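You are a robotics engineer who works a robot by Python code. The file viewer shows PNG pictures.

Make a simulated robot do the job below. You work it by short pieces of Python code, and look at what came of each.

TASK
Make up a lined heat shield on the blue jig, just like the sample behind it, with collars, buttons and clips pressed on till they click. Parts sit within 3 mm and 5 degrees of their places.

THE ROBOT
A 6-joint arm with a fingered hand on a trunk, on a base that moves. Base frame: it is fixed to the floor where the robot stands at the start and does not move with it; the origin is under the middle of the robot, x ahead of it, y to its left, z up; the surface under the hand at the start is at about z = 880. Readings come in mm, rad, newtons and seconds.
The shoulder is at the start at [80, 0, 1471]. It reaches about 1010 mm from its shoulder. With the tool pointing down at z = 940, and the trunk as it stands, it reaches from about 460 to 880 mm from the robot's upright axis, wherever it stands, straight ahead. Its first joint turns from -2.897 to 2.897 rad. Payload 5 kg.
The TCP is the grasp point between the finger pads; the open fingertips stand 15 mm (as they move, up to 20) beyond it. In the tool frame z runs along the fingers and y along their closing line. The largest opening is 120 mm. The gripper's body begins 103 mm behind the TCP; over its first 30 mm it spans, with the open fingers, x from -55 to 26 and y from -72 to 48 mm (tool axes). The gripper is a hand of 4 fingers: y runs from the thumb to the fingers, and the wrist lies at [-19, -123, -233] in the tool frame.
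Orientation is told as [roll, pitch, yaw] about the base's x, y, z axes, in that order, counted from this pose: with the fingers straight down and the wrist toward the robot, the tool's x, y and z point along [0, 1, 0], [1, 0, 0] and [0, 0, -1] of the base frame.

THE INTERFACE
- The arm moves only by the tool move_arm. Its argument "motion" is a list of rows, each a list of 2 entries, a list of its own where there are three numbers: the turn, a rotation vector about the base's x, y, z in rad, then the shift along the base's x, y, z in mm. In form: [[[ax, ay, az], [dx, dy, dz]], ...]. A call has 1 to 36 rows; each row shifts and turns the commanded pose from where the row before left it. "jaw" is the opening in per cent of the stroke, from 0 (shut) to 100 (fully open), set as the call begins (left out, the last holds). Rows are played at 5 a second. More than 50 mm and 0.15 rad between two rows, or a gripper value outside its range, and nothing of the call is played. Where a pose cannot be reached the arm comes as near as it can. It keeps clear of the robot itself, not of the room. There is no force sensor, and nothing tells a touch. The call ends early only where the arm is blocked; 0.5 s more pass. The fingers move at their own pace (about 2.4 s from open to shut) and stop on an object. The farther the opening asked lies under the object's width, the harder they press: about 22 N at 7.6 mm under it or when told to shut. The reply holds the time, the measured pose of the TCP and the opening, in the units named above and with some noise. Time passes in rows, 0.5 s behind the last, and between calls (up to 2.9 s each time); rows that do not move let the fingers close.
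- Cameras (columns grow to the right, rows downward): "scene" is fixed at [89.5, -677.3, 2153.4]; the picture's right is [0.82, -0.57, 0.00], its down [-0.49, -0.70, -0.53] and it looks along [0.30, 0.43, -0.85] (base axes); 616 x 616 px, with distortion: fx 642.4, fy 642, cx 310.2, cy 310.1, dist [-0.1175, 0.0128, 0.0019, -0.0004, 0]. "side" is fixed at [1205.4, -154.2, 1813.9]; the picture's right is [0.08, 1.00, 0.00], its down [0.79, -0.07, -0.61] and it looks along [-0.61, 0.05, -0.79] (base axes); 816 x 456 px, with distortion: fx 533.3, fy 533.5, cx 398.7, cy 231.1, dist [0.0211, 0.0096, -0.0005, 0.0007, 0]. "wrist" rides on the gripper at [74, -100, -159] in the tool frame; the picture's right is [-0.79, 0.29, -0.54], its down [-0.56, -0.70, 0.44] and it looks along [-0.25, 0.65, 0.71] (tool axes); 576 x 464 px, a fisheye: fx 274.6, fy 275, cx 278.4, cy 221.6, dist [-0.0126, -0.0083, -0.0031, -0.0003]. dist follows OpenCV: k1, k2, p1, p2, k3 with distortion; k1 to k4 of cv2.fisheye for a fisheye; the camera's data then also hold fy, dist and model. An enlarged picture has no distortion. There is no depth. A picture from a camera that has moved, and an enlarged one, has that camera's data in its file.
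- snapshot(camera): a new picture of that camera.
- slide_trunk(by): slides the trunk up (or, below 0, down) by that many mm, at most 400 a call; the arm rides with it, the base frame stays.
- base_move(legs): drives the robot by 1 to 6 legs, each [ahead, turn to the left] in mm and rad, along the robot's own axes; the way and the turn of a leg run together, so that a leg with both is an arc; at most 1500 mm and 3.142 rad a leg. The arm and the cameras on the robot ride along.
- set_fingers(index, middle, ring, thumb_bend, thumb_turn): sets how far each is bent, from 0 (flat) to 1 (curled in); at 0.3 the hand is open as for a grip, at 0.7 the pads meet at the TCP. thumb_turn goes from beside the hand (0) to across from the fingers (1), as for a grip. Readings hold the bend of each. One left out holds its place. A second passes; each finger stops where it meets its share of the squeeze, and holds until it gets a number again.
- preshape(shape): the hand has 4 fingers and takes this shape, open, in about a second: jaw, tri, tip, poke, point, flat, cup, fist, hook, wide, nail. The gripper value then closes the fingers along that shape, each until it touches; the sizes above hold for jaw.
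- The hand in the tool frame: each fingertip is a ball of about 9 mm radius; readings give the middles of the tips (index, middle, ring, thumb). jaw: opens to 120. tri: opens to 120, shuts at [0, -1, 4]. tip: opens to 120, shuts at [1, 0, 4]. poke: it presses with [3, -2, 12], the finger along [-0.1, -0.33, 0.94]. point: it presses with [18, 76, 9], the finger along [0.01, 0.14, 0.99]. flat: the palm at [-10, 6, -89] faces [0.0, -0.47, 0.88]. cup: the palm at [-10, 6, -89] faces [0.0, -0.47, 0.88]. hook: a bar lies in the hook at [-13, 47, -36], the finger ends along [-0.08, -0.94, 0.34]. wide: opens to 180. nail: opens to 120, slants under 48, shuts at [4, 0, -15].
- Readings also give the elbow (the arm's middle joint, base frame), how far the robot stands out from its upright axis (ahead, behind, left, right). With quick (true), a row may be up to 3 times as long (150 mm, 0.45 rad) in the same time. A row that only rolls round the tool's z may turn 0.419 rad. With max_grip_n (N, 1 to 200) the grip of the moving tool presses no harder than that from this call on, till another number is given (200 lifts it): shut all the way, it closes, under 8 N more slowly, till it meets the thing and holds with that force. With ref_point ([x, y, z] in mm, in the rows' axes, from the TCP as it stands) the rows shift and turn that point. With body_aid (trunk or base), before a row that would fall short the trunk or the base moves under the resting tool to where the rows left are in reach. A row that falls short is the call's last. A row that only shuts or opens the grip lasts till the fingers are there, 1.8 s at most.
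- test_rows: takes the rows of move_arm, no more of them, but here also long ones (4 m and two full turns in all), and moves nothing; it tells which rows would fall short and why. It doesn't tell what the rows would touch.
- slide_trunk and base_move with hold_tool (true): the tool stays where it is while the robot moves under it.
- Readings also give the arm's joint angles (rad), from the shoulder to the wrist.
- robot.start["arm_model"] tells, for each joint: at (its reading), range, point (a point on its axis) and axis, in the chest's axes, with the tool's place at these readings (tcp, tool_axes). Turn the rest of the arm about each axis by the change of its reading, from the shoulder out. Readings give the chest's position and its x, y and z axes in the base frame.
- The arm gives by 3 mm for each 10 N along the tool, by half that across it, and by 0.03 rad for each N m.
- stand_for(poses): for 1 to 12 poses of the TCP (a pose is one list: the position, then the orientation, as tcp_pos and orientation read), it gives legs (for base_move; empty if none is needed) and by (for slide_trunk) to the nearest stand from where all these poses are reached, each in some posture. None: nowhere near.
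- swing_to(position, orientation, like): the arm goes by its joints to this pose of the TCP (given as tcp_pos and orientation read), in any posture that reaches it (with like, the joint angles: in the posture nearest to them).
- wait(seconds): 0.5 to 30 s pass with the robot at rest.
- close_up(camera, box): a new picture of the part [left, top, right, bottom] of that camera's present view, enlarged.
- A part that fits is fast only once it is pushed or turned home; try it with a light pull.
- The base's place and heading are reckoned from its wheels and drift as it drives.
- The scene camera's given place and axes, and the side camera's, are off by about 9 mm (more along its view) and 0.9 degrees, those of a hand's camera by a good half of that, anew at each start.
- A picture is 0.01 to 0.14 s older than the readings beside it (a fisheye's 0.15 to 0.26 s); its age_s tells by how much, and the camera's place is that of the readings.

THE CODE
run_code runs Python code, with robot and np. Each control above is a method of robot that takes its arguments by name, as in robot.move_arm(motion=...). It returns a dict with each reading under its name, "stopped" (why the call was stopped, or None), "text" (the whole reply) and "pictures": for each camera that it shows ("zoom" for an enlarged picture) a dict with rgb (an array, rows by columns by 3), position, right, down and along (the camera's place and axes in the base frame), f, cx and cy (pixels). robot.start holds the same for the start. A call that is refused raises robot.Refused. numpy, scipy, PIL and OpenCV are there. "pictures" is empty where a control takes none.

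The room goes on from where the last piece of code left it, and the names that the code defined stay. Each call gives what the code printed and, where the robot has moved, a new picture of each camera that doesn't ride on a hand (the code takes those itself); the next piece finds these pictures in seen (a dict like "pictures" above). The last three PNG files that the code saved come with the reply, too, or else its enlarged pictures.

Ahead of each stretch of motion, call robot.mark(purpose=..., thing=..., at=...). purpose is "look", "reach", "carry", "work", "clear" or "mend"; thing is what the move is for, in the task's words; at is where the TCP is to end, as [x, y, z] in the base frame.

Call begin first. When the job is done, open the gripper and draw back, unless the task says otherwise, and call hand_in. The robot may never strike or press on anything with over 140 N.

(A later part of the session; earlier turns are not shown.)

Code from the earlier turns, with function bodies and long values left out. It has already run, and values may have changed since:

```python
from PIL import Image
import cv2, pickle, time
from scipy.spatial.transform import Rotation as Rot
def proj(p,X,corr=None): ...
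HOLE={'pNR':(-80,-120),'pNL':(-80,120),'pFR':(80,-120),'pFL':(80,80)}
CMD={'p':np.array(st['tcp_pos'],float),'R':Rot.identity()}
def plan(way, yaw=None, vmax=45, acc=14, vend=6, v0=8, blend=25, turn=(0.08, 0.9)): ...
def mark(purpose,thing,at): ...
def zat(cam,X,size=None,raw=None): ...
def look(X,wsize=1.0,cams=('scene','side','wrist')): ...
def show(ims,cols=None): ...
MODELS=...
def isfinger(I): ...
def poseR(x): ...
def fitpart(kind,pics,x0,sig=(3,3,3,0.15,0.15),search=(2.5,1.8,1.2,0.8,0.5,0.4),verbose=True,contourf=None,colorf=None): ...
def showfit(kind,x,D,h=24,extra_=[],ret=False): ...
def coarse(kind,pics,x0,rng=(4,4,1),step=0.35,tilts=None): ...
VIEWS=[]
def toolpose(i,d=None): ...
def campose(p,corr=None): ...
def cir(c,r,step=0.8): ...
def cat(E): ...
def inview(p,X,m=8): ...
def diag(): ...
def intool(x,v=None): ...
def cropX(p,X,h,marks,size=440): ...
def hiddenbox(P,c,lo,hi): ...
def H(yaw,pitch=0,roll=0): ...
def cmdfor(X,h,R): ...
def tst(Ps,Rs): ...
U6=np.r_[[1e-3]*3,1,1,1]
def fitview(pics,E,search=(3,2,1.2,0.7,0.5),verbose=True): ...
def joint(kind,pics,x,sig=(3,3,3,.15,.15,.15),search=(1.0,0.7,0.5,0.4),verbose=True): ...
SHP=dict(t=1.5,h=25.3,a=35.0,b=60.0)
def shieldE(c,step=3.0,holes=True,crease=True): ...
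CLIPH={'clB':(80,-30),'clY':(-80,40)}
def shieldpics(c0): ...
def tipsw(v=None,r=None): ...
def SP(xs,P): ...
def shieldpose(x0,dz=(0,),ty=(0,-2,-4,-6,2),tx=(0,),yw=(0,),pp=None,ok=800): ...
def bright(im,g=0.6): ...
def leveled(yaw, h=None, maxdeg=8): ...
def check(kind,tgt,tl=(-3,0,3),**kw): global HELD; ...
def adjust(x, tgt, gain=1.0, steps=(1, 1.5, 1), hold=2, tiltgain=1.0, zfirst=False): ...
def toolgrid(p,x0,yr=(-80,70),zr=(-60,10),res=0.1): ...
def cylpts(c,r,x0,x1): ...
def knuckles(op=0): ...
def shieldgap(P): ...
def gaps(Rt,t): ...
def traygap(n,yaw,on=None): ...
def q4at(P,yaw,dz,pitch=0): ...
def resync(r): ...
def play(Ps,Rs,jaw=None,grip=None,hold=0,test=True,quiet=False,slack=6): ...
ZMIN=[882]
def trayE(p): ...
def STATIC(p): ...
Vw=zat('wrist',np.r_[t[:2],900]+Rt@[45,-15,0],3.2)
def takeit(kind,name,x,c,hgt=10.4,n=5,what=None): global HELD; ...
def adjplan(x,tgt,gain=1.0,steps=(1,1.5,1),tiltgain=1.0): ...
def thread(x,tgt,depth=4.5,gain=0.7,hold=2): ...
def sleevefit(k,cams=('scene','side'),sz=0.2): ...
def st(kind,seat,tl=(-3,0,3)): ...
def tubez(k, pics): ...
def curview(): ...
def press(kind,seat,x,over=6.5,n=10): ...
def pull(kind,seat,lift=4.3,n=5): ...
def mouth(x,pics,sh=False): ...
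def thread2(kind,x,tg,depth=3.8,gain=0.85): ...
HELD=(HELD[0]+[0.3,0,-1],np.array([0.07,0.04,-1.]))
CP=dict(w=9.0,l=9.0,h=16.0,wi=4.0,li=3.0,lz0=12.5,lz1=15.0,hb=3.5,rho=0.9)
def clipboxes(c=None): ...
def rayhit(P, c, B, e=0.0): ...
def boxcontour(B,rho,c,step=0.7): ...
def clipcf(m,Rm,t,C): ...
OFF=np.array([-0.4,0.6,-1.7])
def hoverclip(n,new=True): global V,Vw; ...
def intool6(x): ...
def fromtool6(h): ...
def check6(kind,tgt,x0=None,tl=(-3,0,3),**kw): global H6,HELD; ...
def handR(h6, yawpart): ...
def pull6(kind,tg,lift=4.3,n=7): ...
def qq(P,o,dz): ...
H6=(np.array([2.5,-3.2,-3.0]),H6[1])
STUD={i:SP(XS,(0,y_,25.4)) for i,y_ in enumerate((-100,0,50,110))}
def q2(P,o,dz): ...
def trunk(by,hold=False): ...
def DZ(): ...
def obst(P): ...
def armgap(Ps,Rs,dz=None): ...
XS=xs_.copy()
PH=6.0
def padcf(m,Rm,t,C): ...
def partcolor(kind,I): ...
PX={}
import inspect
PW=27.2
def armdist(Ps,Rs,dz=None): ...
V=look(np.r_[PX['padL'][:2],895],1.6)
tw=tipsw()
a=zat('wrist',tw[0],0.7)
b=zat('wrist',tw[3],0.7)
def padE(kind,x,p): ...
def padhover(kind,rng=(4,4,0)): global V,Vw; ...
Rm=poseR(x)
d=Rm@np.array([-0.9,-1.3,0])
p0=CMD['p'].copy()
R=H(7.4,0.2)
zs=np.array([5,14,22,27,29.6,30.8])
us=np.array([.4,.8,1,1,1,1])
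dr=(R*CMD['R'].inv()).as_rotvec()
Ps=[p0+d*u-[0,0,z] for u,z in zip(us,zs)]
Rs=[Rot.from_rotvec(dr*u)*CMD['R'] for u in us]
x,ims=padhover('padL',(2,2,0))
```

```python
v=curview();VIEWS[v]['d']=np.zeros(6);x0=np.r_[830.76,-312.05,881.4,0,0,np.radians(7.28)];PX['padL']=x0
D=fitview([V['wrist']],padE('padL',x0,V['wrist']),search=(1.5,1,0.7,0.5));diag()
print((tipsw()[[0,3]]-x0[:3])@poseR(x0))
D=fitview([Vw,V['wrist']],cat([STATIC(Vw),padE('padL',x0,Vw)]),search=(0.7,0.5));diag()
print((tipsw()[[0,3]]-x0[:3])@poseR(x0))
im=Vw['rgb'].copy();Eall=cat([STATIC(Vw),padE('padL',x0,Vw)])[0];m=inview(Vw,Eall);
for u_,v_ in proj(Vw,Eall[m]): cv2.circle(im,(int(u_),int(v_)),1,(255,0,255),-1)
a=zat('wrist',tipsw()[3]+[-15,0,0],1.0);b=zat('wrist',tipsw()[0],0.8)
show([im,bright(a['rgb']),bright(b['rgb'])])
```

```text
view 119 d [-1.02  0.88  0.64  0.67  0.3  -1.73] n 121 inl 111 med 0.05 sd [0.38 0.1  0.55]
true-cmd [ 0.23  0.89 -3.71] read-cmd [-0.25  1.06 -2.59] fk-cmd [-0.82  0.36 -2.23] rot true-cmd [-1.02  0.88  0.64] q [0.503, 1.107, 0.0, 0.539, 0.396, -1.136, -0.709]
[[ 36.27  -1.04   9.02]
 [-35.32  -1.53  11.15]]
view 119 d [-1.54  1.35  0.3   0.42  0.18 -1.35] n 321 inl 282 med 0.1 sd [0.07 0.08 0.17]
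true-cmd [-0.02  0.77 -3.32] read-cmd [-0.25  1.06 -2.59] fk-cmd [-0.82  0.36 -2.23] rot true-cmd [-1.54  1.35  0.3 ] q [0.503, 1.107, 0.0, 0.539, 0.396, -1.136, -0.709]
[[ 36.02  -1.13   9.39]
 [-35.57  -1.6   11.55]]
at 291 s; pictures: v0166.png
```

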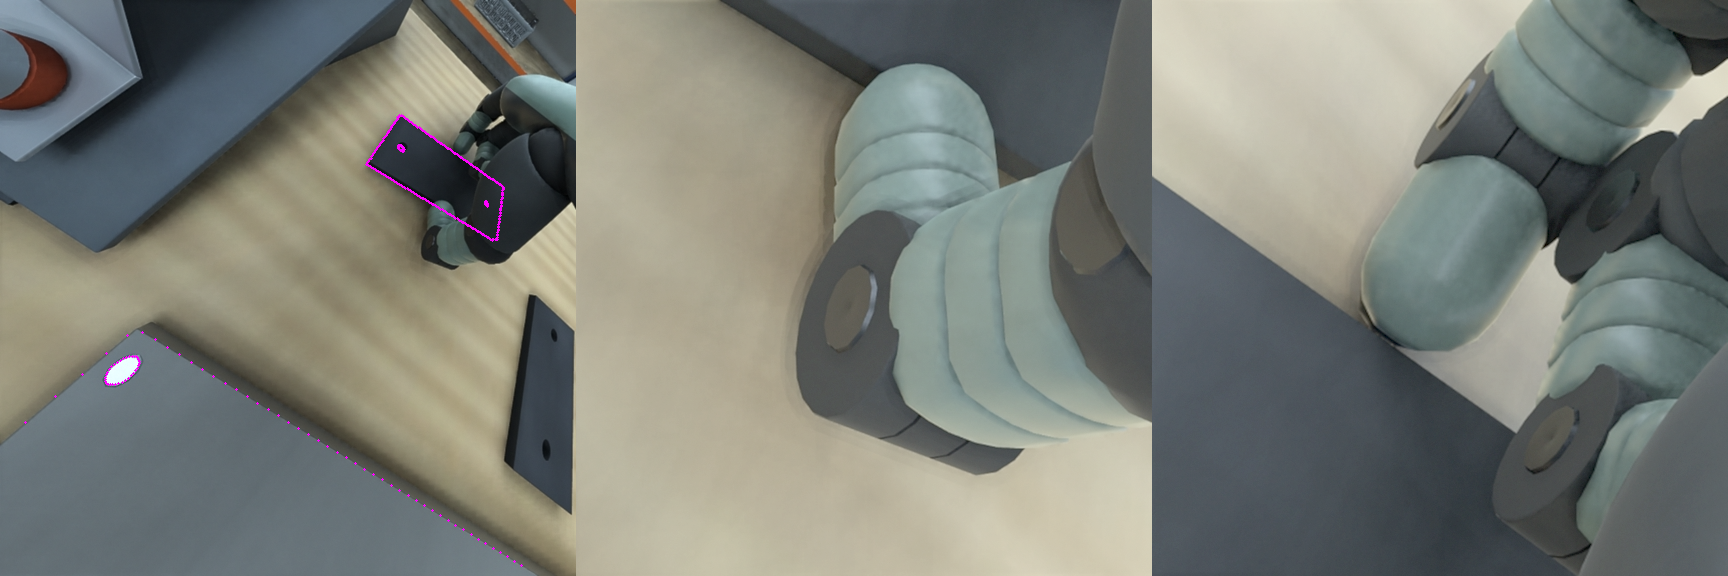

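```python
p0=CMD['p'].copy()
play([p0-[0,0,1.9]],[CMD['R']],test=False)
r=play([p0-[0,0,2.7]]*2,[CMD['R']]*2,jaw=0,grip=7,hold=2,test=False)
def padview(kind,x0,static=True,rng=(1.5,1.5,1),sig=(2,2,2,.08,.08,.05),cams=('side','wrist'),wc=None):
    global V,Vw,H6,HELD
    V=look(x0[:3]+[0,0,5],1.8,('wrist',))
    for c in cams:
        if c!='wrist': V[c]=zat(c,x0[:3]+[0,0,5],1.0 if c=='side' else 1.1)
    Rt,t=toolpose(curview());Vw=zat('wrist',np.r_[t[:2],900]+Rt@[60,-40,0] if wc is None else wc,3.4)
    VIEWS[curview()]['d'][3:]=CMD['p']+DOFF-VIEWS[curview()]['tcp'] if DOFF is not None else 0
    if static: fitview([Vw,V['wrist']],STATIC(Vw),search=(1.5,1.0,0.7,0.5))
    else:
        vw=VIEWS[curview()];vw['d0']=vw['d']/U6;vw['cov']=np.diag([3,3,3,.7,.7,.7])**2
    x,D=joint(kind,[V[c] for c in cams[::-1]],x0,sig=sig,search=(1.8,1.2,0.7,0.5,0.4));diag();ims=showfit(kind,x,D,h=75,ret=True)
    H6=intool6(x);HELD=intool(x);print('tips in pad frame',(tipsw()[[0,3]]-x[:3])@poseR(x),'in tool',H6[0]);return x,ims
DOFF=None
x,ims=padview('padL',PX['padL']);show(ims)
```

```text
t 291.6 stop None tcp [832.2, -315.6, 878.8] meas-cmd [ 0.55 -0.34 -2.19] ori [-0.003, 0.004, 0.13] w 51.5 chestz 1275.1
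   tips [[1.3, 35.4, -11.4], [-12.0, -3.6, -54.7], [-33.0, -8.3, -64.9], [1.0, -36.2, -13.2]] bend [0.6, 0.93, 0.95, 0.41, 1.0]
t 293.2 stop None tcp [830.5, -313.8, 878.2] meas-cmd [-1.15  1.46 -1.99] ori [-0.004, 0.007, 0.129] w 50.1 chestz 1275.1
   tips [[3.2, 32.4, -13.9], [-11.7, -4.2, -67.1], [-32.6, -7.1, -74.0], [2.3, -34.8, -14.3]] bend [0.63, 1.0, 1.0, 0.42, 1.0]
view 120 d [-0.3  -0.42 -0.56  0.15 -0.05 -0.35] n 81 inl 71 med 0.05 sd [0.32 0.28 1.2 ]
padL pos [ 829.59 -311.72  880.46] tilt [0.21 0.12 7.78] n [152, 180] inl 301 med 0.04 sd [0.19 0.07 0.45] view moved [-0.39  0.25 -2.12]
true-cmd [-0.91  0.89 -4.24] read-cmd [-1.15  1.46 -1.99] fk-cmd [-1.38  1.07 -2.36] rot true-cmd [-1.03  4.87 -0.09] q [0.503, 1.103, 0.0, 0.539, 0.398, -1.133, -0.71]
tips in pad frame [[ 33.31   0.24   9.16]
 [-33.89  -0.2   10.02]] in tool [ 2.77 -0.84 -4.51]
at 293 s; pictures: scene, side, v0167.png
```

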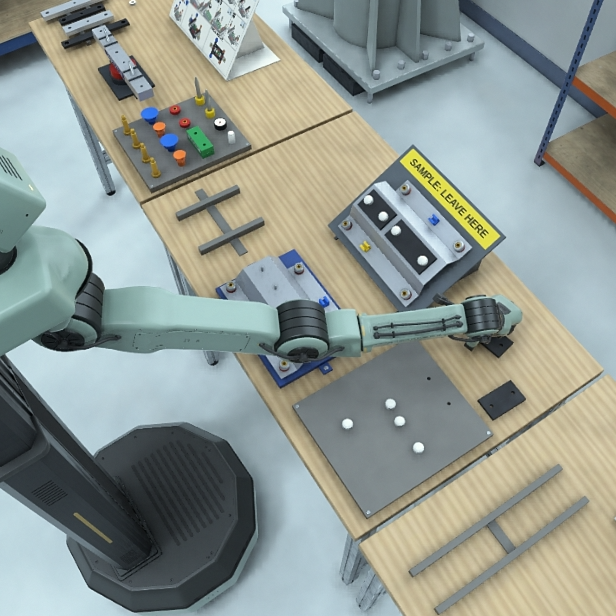

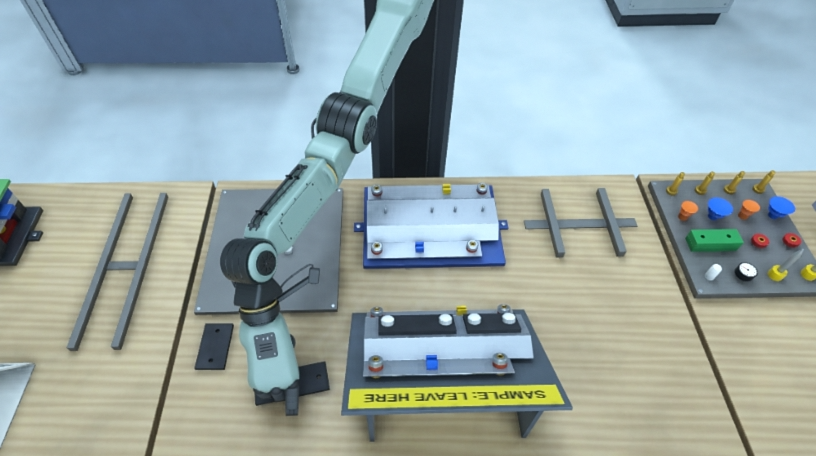

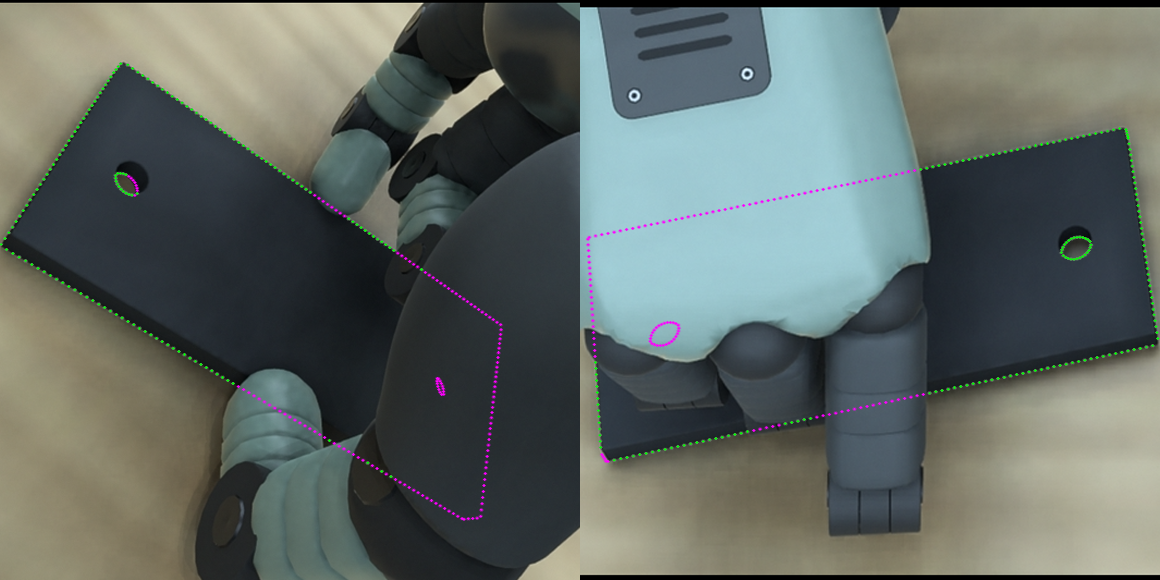

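```python
tgL=SP(XS,(0,-50,25.4));print(tgL)
R=H(-3.2);T=cmdfor(tgL,H6[0],R);mark('carry','long pad',T)
p0=CMD['p'].copy();r=play([p0+[0,0,z] for z in(3,9,17,24)],[CMD['R']]*4,hold=1,test=False)
x,ims=padview('padL',x+[0.8,0,24.5,0,0,0]);show(ims)
for dz in(-110,-90,-70): print(dz,q2(T+[0,0,20],(0,0,-3.2),dz),q2(T,(0,0,-3.2),dz),q2([640,-262,990],(0,0,2),dz))
```

```text
[487.78 -66.38 931.57]
t 294.4 stop None tcp [830.5, -313.3, 901.4] meas-cmd [-1.15  1.96 -2.79] ori [-0.006, 0.007, 0.129] w 50.1 chestz 1275.1
   tips [[2.4, 32.4, -13.3], [-11.7, -3.4, -65.5], [-33.1, -6.6, -74.5], [2.0, -34.3, -14.1]] bend [0.63, 0.99, 1.0, 0.43, 1.0]
view 121 d [-0.41 -0.78 -0.7   0.24 -0.21 -0.39] n 92 inl 81 med 0.05 sd [0.32 0.29 1.29]
padL pos [ 829.98 -311.11  904.01] tilt [-0.17  0.55  6.72] n [151, 178] inl 304 med 0.04 sd [0.18 0.07 0.42] view moved [-0.21  0.58 -2.  ]
true-cmd [-0.63  1.19 -4.44] read-cmd [-1.15  1.96 -2.79] fk-cmd [-1.85  0.79 -2.37] rot true-cmd [-5.01  4.03  0.75] q [0.503, 1.101, 0.0, 0.614, 0.384, -1.201, -0.679]
tips in pad frame [[ 33.08  -0.2    9.1 ]
 [-33.61  -1.45   9.77]] in tool [ 3.05 -0.69 -4.27]
-110 ok q2 0.01 q4 2.41 q6 -1.78 ex 120 ok q2 -0.03 q4 2.37 q6 -1.71 ex 105 ok q2 0.54 q4 1.75 q6 -1.72 ex 281
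-90 ok q2 -0.03 q4 2.37 q6 -1.71 ex 105 ok q2 -0.06 q4 2.34 q6 -1.64 ex 92 ok q2 0.51 q4 1.73 q6 -1.68 ex 274
-70 ok q2 -0.06 q4 2.34 q6 -1.64 ex 92 ok q2 -0.09 q4 2.30 q6 -1.57 ex 80 ok q2 0.48 q4 1.70 q6 -1.63 ex 267
at 294 s; pictures: scene, side, v0168.png
```

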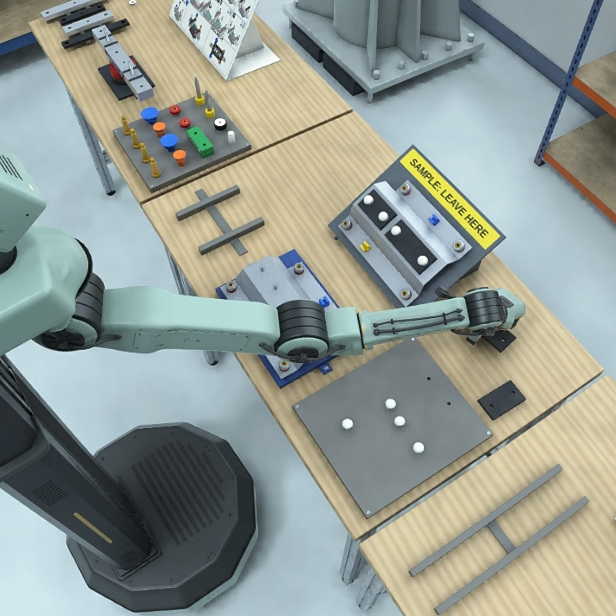

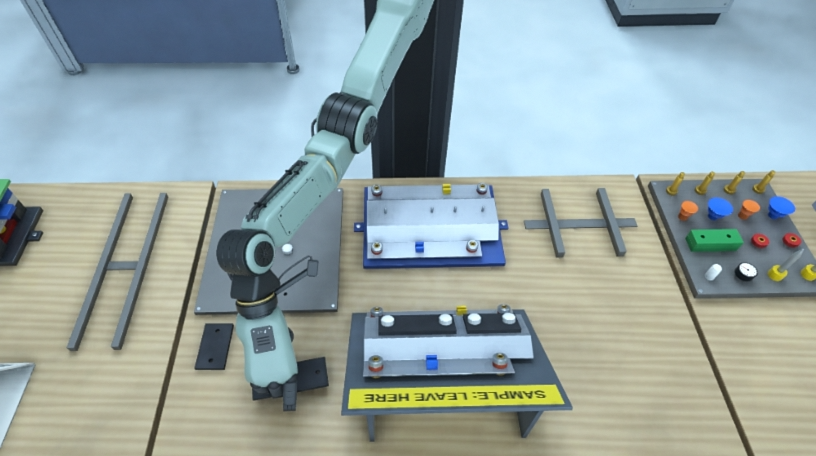

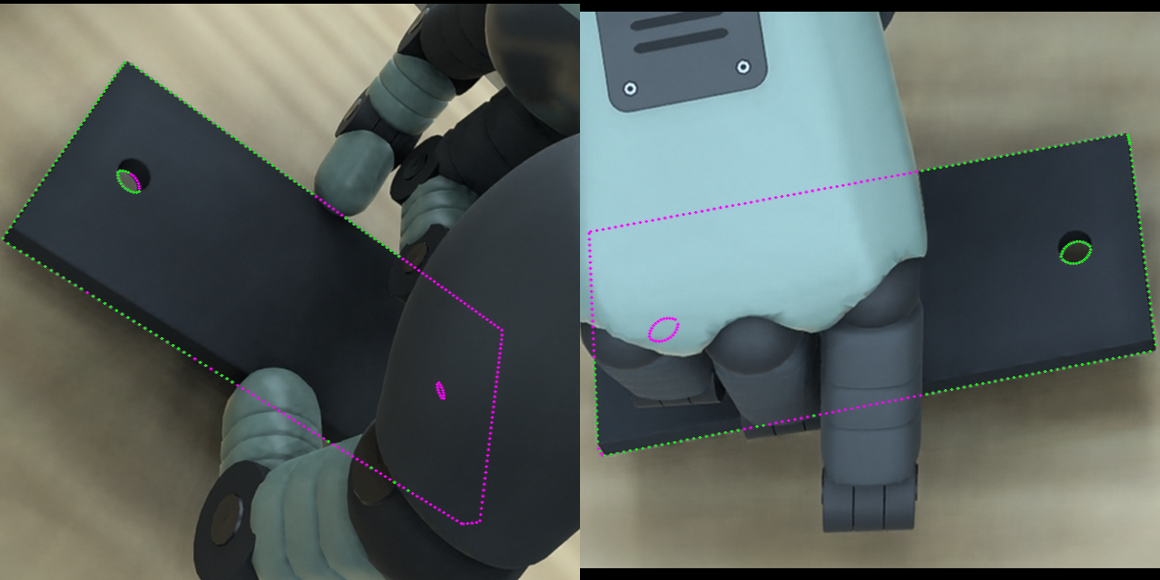

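```python
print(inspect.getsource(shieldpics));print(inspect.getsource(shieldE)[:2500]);print(STUD)
xs,D=shieldpose(XS,dz=(0,),ty=(0,));print(xs,XS)
ims=[]
for y in(-100,0,50,110):
    P=SP(XS,(0,y,25.4+16));p=zat('side',P,1.0);ims.append(cropX(p,P-[0,0,6],14,[P,SP(XS,(0,y,25.4))]) if False else p)
P=SP(XS,(0,-50,33));p=zat('side',P,1.0);im=p['rgb'].copy()
for y in(-100,0):
    for z in(25.4,41.4):
        for Q in cir(SP(XS,(0,y,z)),3,1.5)[0]:
            u,v=proj(p,Q);cv2.circle(im,(int(round(u)),int(round(v))),0,(255,0,255),-1)
Image.fromarray(cv2.resize(im,None,fx=2,fy=2,interpolation=cv2.INTER_CUBIC)).save('o.png')
```

```text
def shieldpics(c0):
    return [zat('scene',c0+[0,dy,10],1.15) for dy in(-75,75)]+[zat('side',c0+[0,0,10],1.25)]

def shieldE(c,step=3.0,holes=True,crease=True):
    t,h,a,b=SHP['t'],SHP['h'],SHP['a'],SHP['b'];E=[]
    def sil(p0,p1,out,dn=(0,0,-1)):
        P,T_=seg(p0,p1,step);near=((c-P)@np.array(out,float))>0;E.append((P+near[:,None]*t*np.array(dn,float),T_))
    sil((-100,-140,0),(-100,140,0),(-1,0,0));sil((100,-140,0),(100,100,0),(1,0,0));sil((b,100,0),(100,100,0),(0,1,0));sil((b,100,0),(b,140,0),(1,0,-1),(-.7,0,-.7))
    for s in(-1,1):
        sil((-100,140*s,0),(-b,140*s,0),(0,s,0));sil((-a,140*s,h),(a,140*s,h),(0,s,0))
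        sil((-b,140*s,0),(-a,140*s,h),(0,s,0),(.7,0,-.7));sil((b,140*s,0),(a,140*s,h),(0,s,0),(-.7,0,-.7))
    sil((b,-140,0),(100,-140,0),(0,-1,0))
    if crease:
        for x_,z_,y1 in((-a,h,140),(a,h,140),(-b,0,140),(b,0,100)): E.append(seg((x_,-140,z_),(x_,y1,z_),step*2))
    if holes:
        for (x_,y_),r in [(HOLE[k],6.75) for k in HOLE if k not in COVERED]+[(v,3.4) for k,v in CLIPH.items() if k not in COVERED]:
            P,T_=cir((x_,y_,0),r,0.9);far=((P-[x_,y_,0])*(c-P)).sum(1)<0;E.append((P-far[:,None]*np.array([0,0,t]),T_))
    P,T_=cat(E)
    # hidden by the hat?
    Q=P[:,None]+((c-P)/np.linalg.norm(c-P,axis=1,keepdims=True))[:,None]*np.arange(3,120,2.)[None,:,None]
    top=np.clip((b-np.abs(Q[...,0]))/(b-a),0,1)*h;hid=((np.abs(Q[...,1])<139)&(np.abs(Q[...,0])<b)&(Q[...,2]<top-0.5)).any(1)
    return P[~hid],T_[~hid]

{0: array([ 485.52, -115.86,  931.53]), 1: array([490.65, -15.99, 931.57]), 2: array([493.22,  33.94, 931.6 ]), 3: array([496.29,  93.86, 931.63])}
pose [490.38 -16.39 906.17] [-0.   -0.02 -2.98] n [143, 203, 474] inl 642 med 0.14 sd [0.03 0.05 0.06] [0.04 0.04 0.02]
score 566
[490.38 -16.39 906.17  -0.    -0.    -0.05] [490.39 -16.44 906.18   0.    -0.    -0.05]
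at 294 s; pictures: o.png
```

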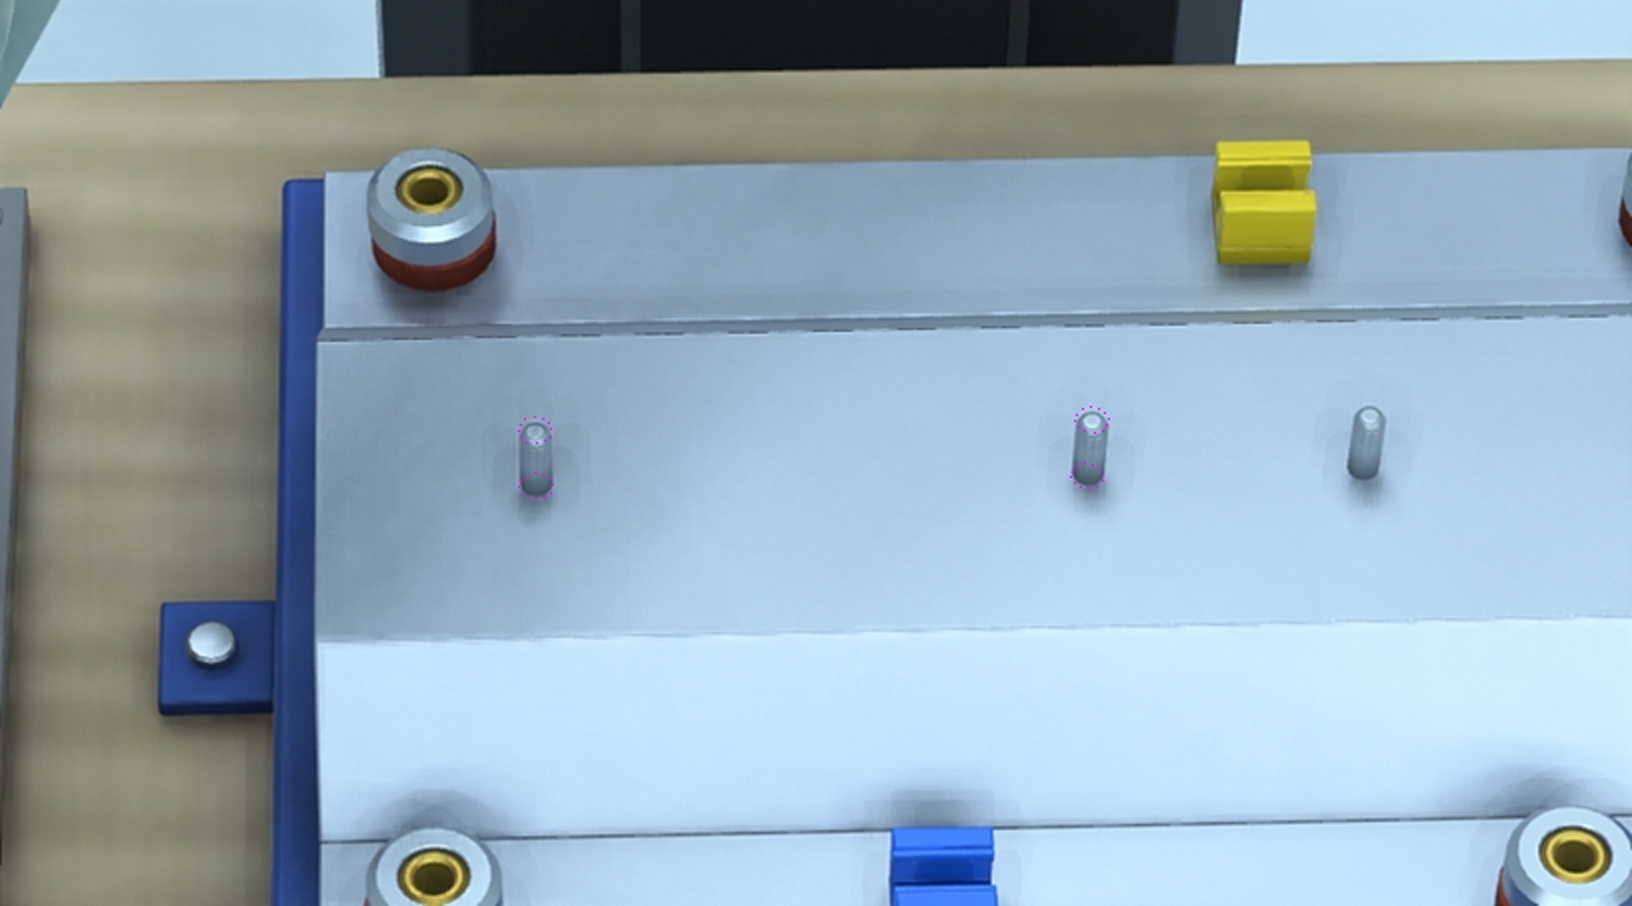

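```python
print(SHP)
trunk(70)
R=handR(H6,XS[5]);print(R.as_euler('xyz',degrees=True));T=cmdfor(tgL+[0,0,16+5],H6[0],R);z0=CMD['p'][2];print(T,z0)
Ps,Rs=plan([[650,-272,z0+2],[T[0],T[1],z0+2],T],R,blend=[(90,90),(50,20)],v0=5,acc=10,vend=3,vmax=42,turn=(0.1,0.8))
print(len(Ps),tst(Ps,Rs));print(armdist(Ps,Rs));print(np.round(Ps))
```

```text
{'t': 0.7, 'h': 25.4, 'a': 35.0, 'b': 60.0}
t 295.8 stop None tcp [831.3, -313.2, 971.7] meas-cmd [-0.35  2.06 -2.49] ori [-0.004, 0.007, 0.129] w 50.1 chestz 1341.5
   tips [[2.4, 32.4, -13.3], [-11.7, -3.4, -65.5], [-33.1, -6.6, -74.5], [2.0, -34.3, -14.1]] bend [0.63, 0.99, 1.0, 0.43, 1.0]
[-0.16 -0.11 -2.25]
[488.76 -70.06 950.02] 974.1909615205619
16 every row is in reach
[(238, [410, -184, 1186]), (215, [399, -180, 1162]), (190, [383, -175, 1131]), (167, [361, -167, 1097]), (146, [336, -157, 1065]), (131, [312, -146, 1039]), (127, [290, -131, 1016]), (127, [268, -115, 998]), (131, [249, -96, 982]), (136, [230, -78, 969]), (144, [210, -60, 959]), (156, [189, -43, 950]), (167, [170, -31, 944]), (178, [151, -22, 940]), (181, [139, -18, 937]), (182, [136, -17, 937])]
[[ 827. -314.  974.]
 [ 814. -311.  974.]
 [ 791. -306.  975.]
 [ 759. -298.  975.]
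 [ 721. -288.  975.]
 [ 685. -275.  976.]
 [ 651. -255.  976.]
 [ 621. -231.  976.]
 [ 594. -202.  976.]
 [ 570. -172.  976.]
 [ 545. -141.  976.]
 [ 521. -111.  976.]
 [ 502.  -87.  974.]
 [ 490.  -72.  964.]
 [ 489.  -70.  953.]
 [ 489.  -70.  950.]]
at 296 s; pictures: scene, side
```

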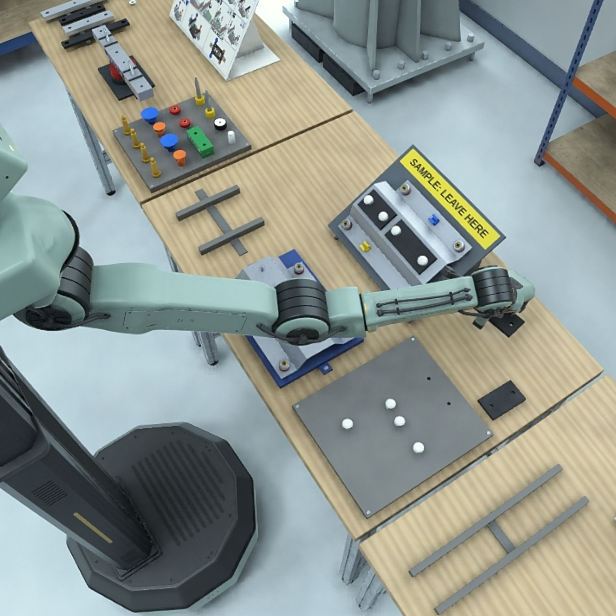

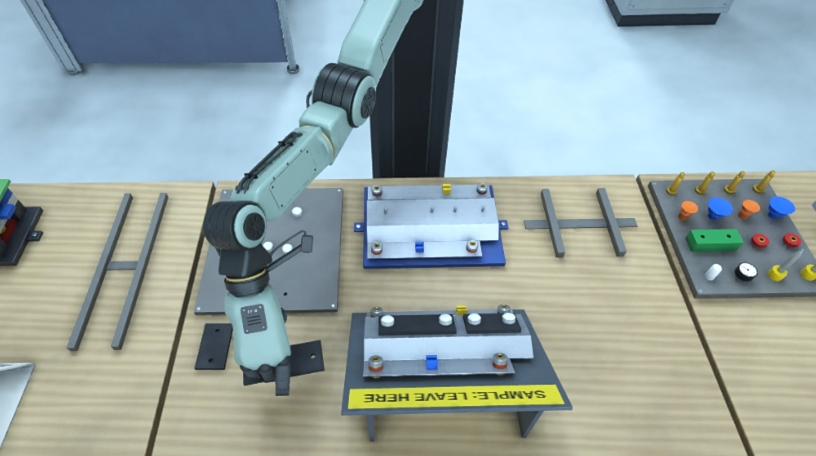

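```python
r=play(Ps,Rs,hold=3)
PADS_ON={}
def hiddenpad(P,C,kind,x,grow=1.5):
    Rm=poseR(x);L=MODELS[kind]['L']+grow;return hiddenbox((P-x[:3])@Rm,(C-x[:3])@Rm,(-PW-grow,-L,-0.5),(PW+grow,L,PH+grow))
def STATIC2(p,held=None):
    P,T_=STATIC(p);C=campose(p)[1];m=np.ones(len(P),bool)
    for k_,x_ in list(PADS_ON.items())+([held] if held else []): m&=~hiddenpad(P,C,k_,x_)
    E=[(P[m],T_[m])]
    for k_,x_ in PADS_ON.items():
        Q,Tq=padE(k_,x_,p);mm=np.ones(len(Q),bool) if not held else ~hiddenpad(Q,C,*held);E.append((Q[mm],Tq[mm]))
    return cat(E)
def padcheck(kind,tg,x0=None,sig=(2,2,2,.08,.08,.05),cams=('side','wrist'),search=(1.8,1.2,0.7,0.5,0.4)):
    global V,Vw,H6,HELD
    V={};Rt,t=toolpose(curview());Vw=zat('wrist',np.r_[t[:2],900]+Rt@[45,-15,0],3.0)
    xg=fromtool6(H6) if x0 is None else x0
    V['wrist']=zat('wrist',xg[:3]+[0,0,5],1.8)
    for c in cams:
        if c!='wrist': V[c]=zat(c,xg[:3]+[0,0,5],1.0 if c=='side' else 1.1)
    fitview([Vw,V['wrist']],STATIC2(Vw,(kind,xg)))
    xg=fromtool6(H6) if x0 is None else x0
    x,D=joint(kind,[V[c] for c in cams[::-1]],xg,sig=sig,search=search);diag();ims=showfit(kind,x,D,h=75,ret=True)
    H6=intool6(x);HELD=intool(x);hy=MODELS[kind]['hy'];Rm=poseR(x);u=np.array([-np.sin(XS[5]),np.cos(XS[5]),0])
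    Rt,t=toolpose(curview())
    print('in tool',H6[0],'centre err',x[:3]-tg,'yaw err %.2f'%np.degrees(x[5]-XS[5]),'hand dz %.2f'%(t[2]-CMD['p'][2]-OFF[2]))
    for s in(-1,1): print('  hole',s,x[:3]+Rm@[0,s*hy,0]-(tg+s*hy*u))
    return x,ims
x,ims=padcheck('padL',tgL);show(ims)
```

```text
t 300.1 stop None tcp [488.4, -68.1, 947.4] meas-cmd [-0.36  1.96 -2.62] ori [-0.004, 0.0, -0.038] w 6.2 chestz 1341.5
   tips [[6.2, 9.2, -14.1], [-11.9, -5.0, -56.1], [-33.0, -7.6, -64.7], [2.9, -17.6, -15.9]] bend [0.75, 0.93, 0.95, 0.48, 1.0]
view 122 d [-3.    2.47  0.72  0.37  0.96 -0.09] n 813 inl 632 med 0.14 sd [0.05 0.16 0.07]
padL pos [488.65 -66.09 953.02] tilt [-0.05 -2.2  -3.24] n [28, 34] inl 50 med 0.05 sd [0.11 0.3  0.12] view moved [-0.  0. -0.]
true-cmd [-0.1   1.77 -2.08] read-cmd [-0.36  1.96 -2.62] fk-cmd [-0.35  1.55 -2.66] rot true-cmd [-3.01  2.46  0.71] q [0.278, 0.044, 0.0, 2.433, 0.143, -1.84, -0.155]
in tool [ 2.16 -0.09 -5.1 ] centre err [ 0.87  0.28 21.45] yaw err -0.26 hand dz -0.38
  hole -1 [ 0.64  0.29 21.39]
  hole 1 [ 1.1   0.27 21.51]
at 300 s; pictures: scene, side, v0169.png
```

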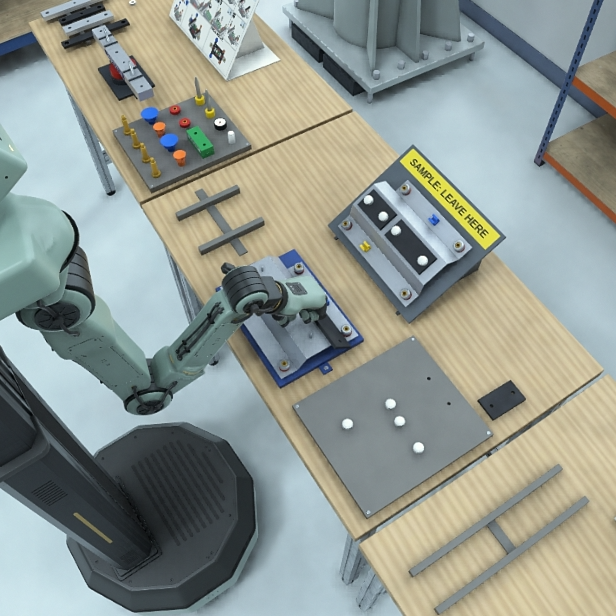

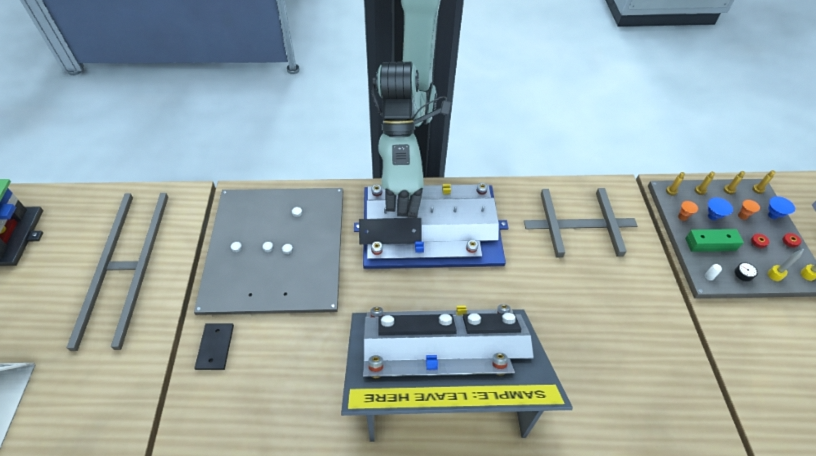

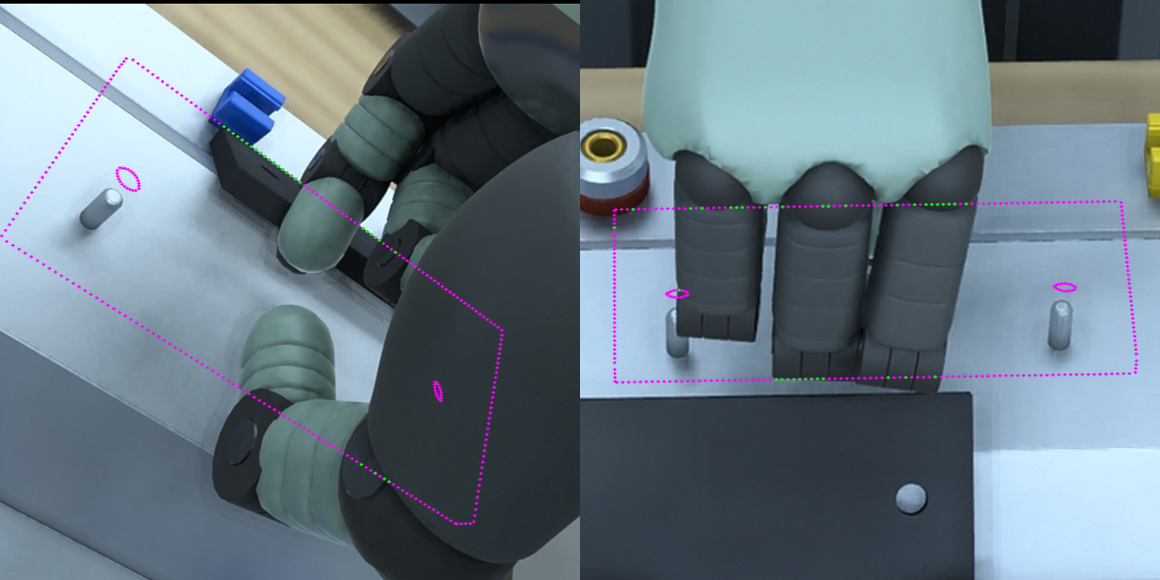

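```python
P=np.r_[535,-95,925];a=zat('side',P,1.0);b=zat('scene',P,1.0);c=zat('wrist',P,1.6)
print(robot.snapshot(camera='wrist')['text'][:600])
Image.fromarray(a['rgb']).resize((1632,906),Image.BICUBIC).save('a.png');show([bright(b['rgb']),bright(c['rgb'])])
```

```text
taken
at 300 s; pictures: a.png, v0170.png
```

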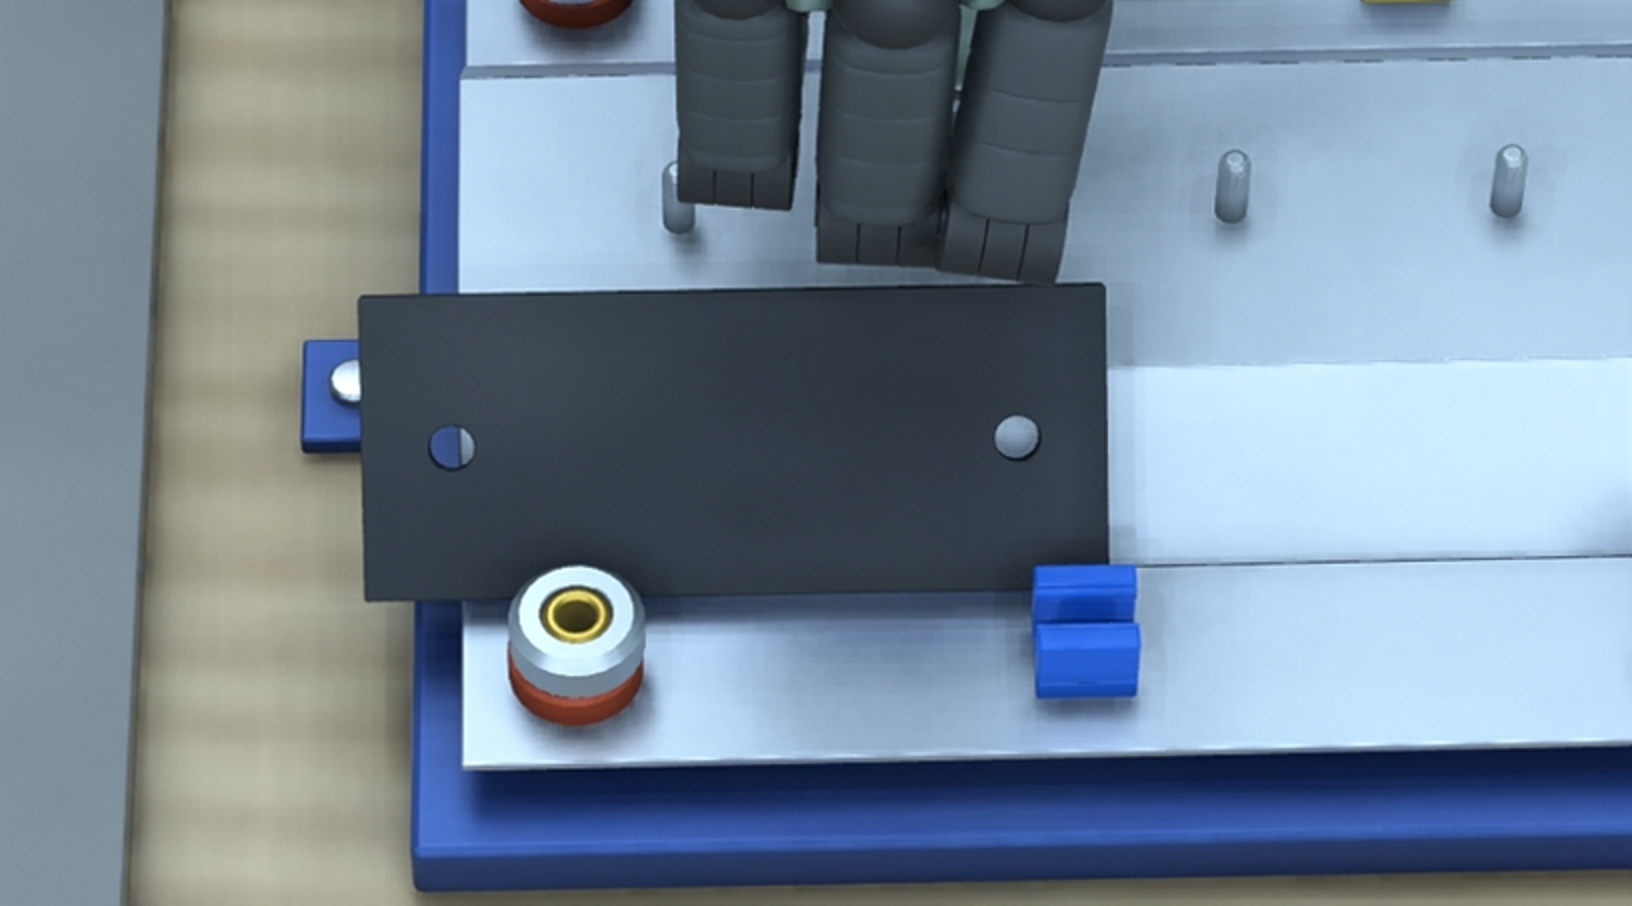

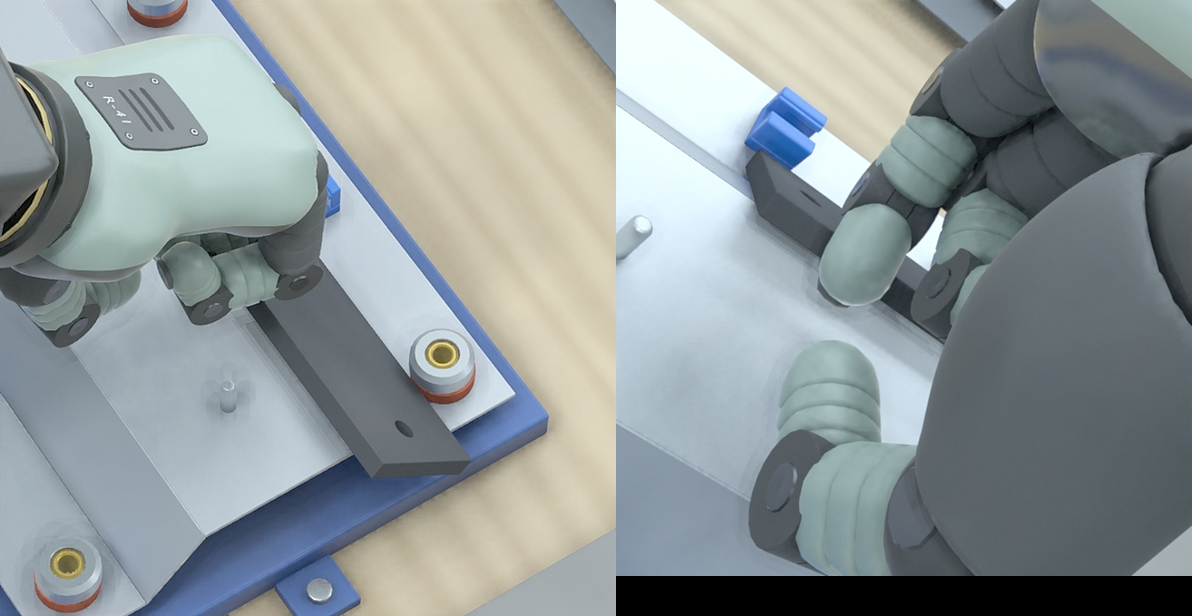

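```python
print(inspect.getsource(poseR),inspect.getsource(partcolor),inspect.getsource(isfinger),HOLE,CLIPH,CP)
mark('mend','long pad',[520,-110,945])
best=None
for tl in(40,43,45.5):
    x0=np.r_[SP(XS,(42,-92,18.5)),0,0,XS[5]];x0[3:5]=np.radians(tl)*np.array([-np.sin(XS[5]),np.cos(XS[5])])
    xc=coarse('padL',[a,b],x0,(4,4,4),step=0.7)
    xx,D=fitpart('padL',[a,b],xc,sig=(3,3,3,.1,.1,.1))
xd=xx
RS_=Rot.from_euler('z',XS[5]).as_matrix();toS=lambda P:(np.array(P)-XS[:3])@RS_
Rm=poseR(xd)
for sy in(-1,1):
    print([toS(xd[:3]+Rm@[sx*27,sy*66,z]).round(1) for sx in(-1,1) for z in(0,6)])
print(toS(xd[:3]),RS_.T@Rm)
show(showfit('padL',xd,D,h=75,ret=True))
```

```text
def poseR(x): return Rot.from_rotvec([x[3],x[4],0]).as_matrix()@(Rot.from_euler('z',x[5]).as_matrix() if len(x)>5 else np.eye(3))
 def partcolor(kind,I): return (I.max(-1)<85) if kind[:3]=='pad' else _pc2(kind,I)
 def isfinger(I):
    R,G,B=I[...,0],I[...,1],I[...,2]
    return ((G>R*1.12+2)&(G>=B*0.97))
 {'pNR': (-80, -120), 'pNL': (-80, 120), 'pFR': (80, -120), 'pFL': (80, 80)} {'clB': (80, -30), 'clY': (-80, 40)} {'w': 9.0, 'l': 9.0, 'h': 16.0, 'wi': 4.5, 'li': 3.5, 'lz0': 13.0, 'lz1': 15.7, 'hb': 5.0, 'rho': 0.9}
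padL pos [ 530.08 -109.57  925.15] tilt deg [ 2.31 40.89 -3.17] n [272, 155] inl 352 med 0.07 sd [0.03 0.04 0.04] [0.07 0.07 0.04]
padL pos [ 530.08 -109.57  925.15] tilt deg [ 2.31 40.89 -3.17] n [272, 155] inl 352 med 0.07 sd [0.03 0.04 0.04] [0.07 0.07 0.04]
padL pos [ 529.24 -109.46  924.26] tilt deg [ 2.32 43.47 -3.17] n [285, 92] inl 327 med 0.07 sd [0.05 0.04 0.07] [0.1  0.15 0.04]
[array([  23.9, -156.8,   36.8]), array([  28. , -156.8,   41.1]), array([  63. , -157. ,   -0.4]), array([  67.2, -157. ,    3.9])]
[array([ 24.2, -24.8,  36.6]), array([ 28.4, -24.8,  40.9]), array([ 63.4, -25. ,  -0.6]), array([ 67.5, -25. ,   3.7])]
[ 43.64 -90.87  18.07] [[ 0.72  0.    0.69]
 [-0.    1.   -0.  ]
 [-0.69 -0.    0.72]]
at 300 s; pictures: v0171.png
```

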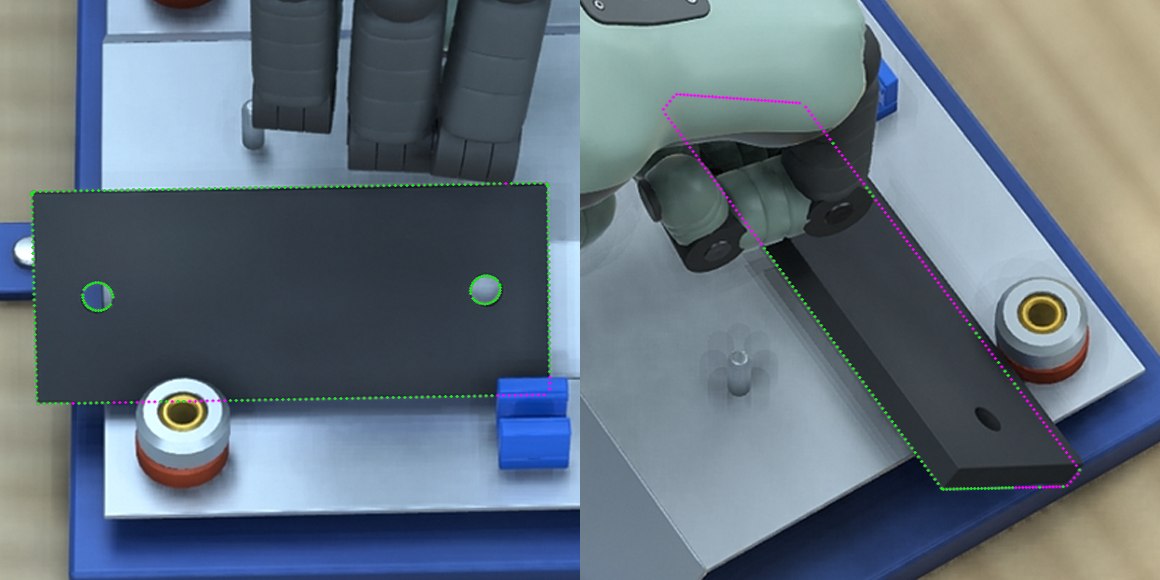

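```python
import os,glob
print(os.getcwd());fs_=sorted(glob.glob('*'),key=os.path.getmtime);print(len(fs_),fs_[-70:])
xd=np.r_[SP(XS,(43.7,-91,17.8)),np.radians(41.2)*np.array([-np.sin(XS[5]),np.cos(XS[5])]),XS[5]-np.radians(0.2)]
def oR(R): return np.degrees(R.as_euler('xyz'))
for yaw in(-93,-103,87,77):
  for lean in(41,30,0,-11):
    R=Rot.from_euler('y',lean,degrees=True)*H(yaw);P=xd[:3] if lean>0 else tgL
    print(yaw,lean,[q2(P,oR(R),dz) for dz in(-125,0)])
for pit in(20,30,41): print('pitch',pit,[q2(xd[:3]+[0,-60,0],(0,pit,-3),dz) for dz in(-125,0,80)])
```

```text
/workdir/runs/start0
182 ['v0107.png', 'v0108.png', 'v0109.png', 'v0110.png', 'v0111.png', 'v0112.png', 'v0113.png', 'v0114.png', 'v0115.png', 'v0116.png', 'v0117.png', 'v0118.png', 'v0119.png', 'v0120.png', 'v0121.png', 'v0122.png', 'v0123.png', 'v0124.png', 'v0125.png', 'v0126.png', 'v0127.png', 'v0128.png', 'v0129.png', 'v0130.png', 'v0131.png', 'v0132.png', 'v0133.png', 'v0134.png', 'v0135.png', 'v0136.png', 'v0137.png', 'v0138.png', 'v0139.png', 'v0140.png', 'v0141.png', 'v0142.png', 'v0143.png', 'v0144.png', 'v0145.png', 'v0146.png', 'v0147.png', 'v0148.png', 'v0149.png', 'v0150.png', 'v0151.png', 'v0152.png', 'v0153.png', 'v0154.png', 'v0155.png', 'v0156.png', 'v0157.png', 'v0158.png', 'v0159.png', 'v0160.png', 'v0161.png', 'scene.png', 'wrist.png', 'v0162.png', 'v0163.png', 'v0164.png', 'v0165.png', 'v0166.png', 'v0167.png', 'v0168.png', 'o.png', 'v0169.png', 'pics', 'a.png', 'v0170.png', 'v0171.png']
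-93 41 ['ok q2 0.60 q4 1.32 q6 -2.38 ex 340', 'ok q2 0.57 q4 0.99 q6 -2.16 ex 333']
-93 30 ['ok q2 0.52 q4 1.53 q6 -2.35 ex 315', 'ok q2 0.45 q4 1.26 q6 -2.14 ex 293']
-93 0 ['ok q2 0.22 q4 2.11 q6 -2.26 ex 206', 'ok q2 0.08 q4 1.89 q6 -2.01 ex 150']
-93 -11 ['ok q2 0.12 q4 2.23 q6 -2.14 ex 166', 'ok q2 -0.03 q4 2.00 q6 -1.86 ex 107']
-103 41 ['ok q2 0.63 q4 1.21 q6 -2.43 ex 351', 'ok q2 0.64 q4 0.82 q6 -2.19 ex 355']
-103 30 ['ok q2 0.56 q4 1.43 q6 -2.40 ex 327', 'ok q2 0.51 q4 1.14 q6 -2.19 ex 312']
-103 0 ['ok q2 0.27 q4 2.05 q6 -2.35 ex 223', 'ok q2 0.13 q4 1.83 q6 -2.10 ex 170']
-103 -11 ['ok q2 0.17 q4 2.18 q6 -2.24 ex 186', 'ok q2 0.03 q4 1.95 q6 -1.96 ex 128']
87 41 ['ok q2 0.78 q4 0.93 q6 -2.44 ex 372', 'NO q2 0.95 q4 0.21 q6 -1.94 ex 410']
87 30 ['ok q2 0.68 q4 1.19 q6 -2.43 ex 346', 'ok q2 0.68 q4 0.83 q6 -2.13 ex 344']
87 0 ['ok q2 0.35 q4 1.92 q6 -2.32 ex 240', 'ok q2 0.23 q4 1.70 q6 -2.08 ex 198']
87 -11 ['ok q2 0.27 q4 2.04 q6 -2.22 ex 209', 'ok q2 0.13 q4 1.82 q6 -1.97 ex 162']
77 41 ['ok q2 0.73 q4 1.07 q6 -2.41 ex 359', 'ok q2 0.78 q4 0.60 q6 -2.05 ex 372']
77 30 ['ok q2 0.64 q4 1.30 q6 -2.39 ex 333', 'ok q2 0.61 q4 0.99 q6 -2.11 ex 324']
77 0 ['ok q2 0.31 q4 1.98 q6 -2.25 ex 225', 'ok q2 0.18 q4 1.76 q6 -2.00 ex 181']
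77 -11 ['ok q2 0.22 q4 2.10 q6 -2.13 ex 192', 'ok q2 0.09 q4 1.87 q6 -1.88 ex 144']
pitch 20 ['ok q2 0.36 q4 1.97 q6 -2.05 ex 244', 'ok q2 0.22 q4 1.77 q6 -1.71 ex 195', 'ok q2 0.18 q4 1.58 q6 -1.49 ex 182']
pitch 30 ['ok q2 0.45 q4 1.82 q6 -2.16 ex 276', 'ok q2 0.33 q4 1.63 q6 -1.84 ex 233', 'ok q2 0.29 q4 1.44 q6 -1.62 ex 222']
pitch 41 ['ok q2 0.54 q4 1.64 q6 -2.25 ex 307', 'ok q2 0.44 q4 1.43 q6 -1.94 ex 274', 'ok q2 0.42 q4 1.22 q6 -1.71 ex 268']
at 300 s; pictures: none, as the robot has not moved
```

```python
fs_=sorted(glob.glob('pics/*'),key=os.path.getmtime);print(fs_[-36:])
sides=[f for f in fs_ if 'side' in f and f.endswith('png')][-4:];print(sides)
ims=[]
for f in sides[-3:-1]:
    im=np.array(Image.open(f).convert('RGB'));ims.append(cv2.resize(im[325:415,230:340],None,fx=7,fy=7,interpolation=cv2.INTER_CUBIC))
Image.fromarray(np.hstack(ims)).save('o.png')
```

```text
['pics/377_scene.png', 'pics/1120_zoom.json', 'pics/541_zoom.json', 'pics/911_zoom.json', 'pics/757_zoom.json', 'pics/545_zoom.png', 'pics/426_side.json', 'pics/797_zoom.png', 'pics/506_zoom.json', 'pics/000_side.png', 'pics/372_zoom.json', 'pics/824_zoom.json', 'pics/125_zoom.json', 'pics/164_side.json', 'pics/266_side.png', 'pics/463_zoom.png', 'pics/298_scene.json', 'pics/1050_scene.png', 'pics/494_scene.json', 'pics/532_side.png', 'pics/723_zoom.png', 'pics/149_zoom.png', 'pics/664_side.png', 'pics/131_zoom.json', 'pics/331_zoom.png', 'pics/241_side.png', 'pics/346_zoom.json', 'pics/640_zoom.png', 'pics/031_zoom.png', 'pics/935_zoom.json', 'pics/545_zoom.json', 'pics/542_zoom.png', 'pics/1054_side.png', 'pics/503_side.png', 'pics/564_zoom.json', 'pics/123_zoom.png']
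['pics/664_side.png', 'pics/241_side.png', 'pics/1054_side.png', 'pics/503_side.png']
at 300 s; pictures: o.png
```

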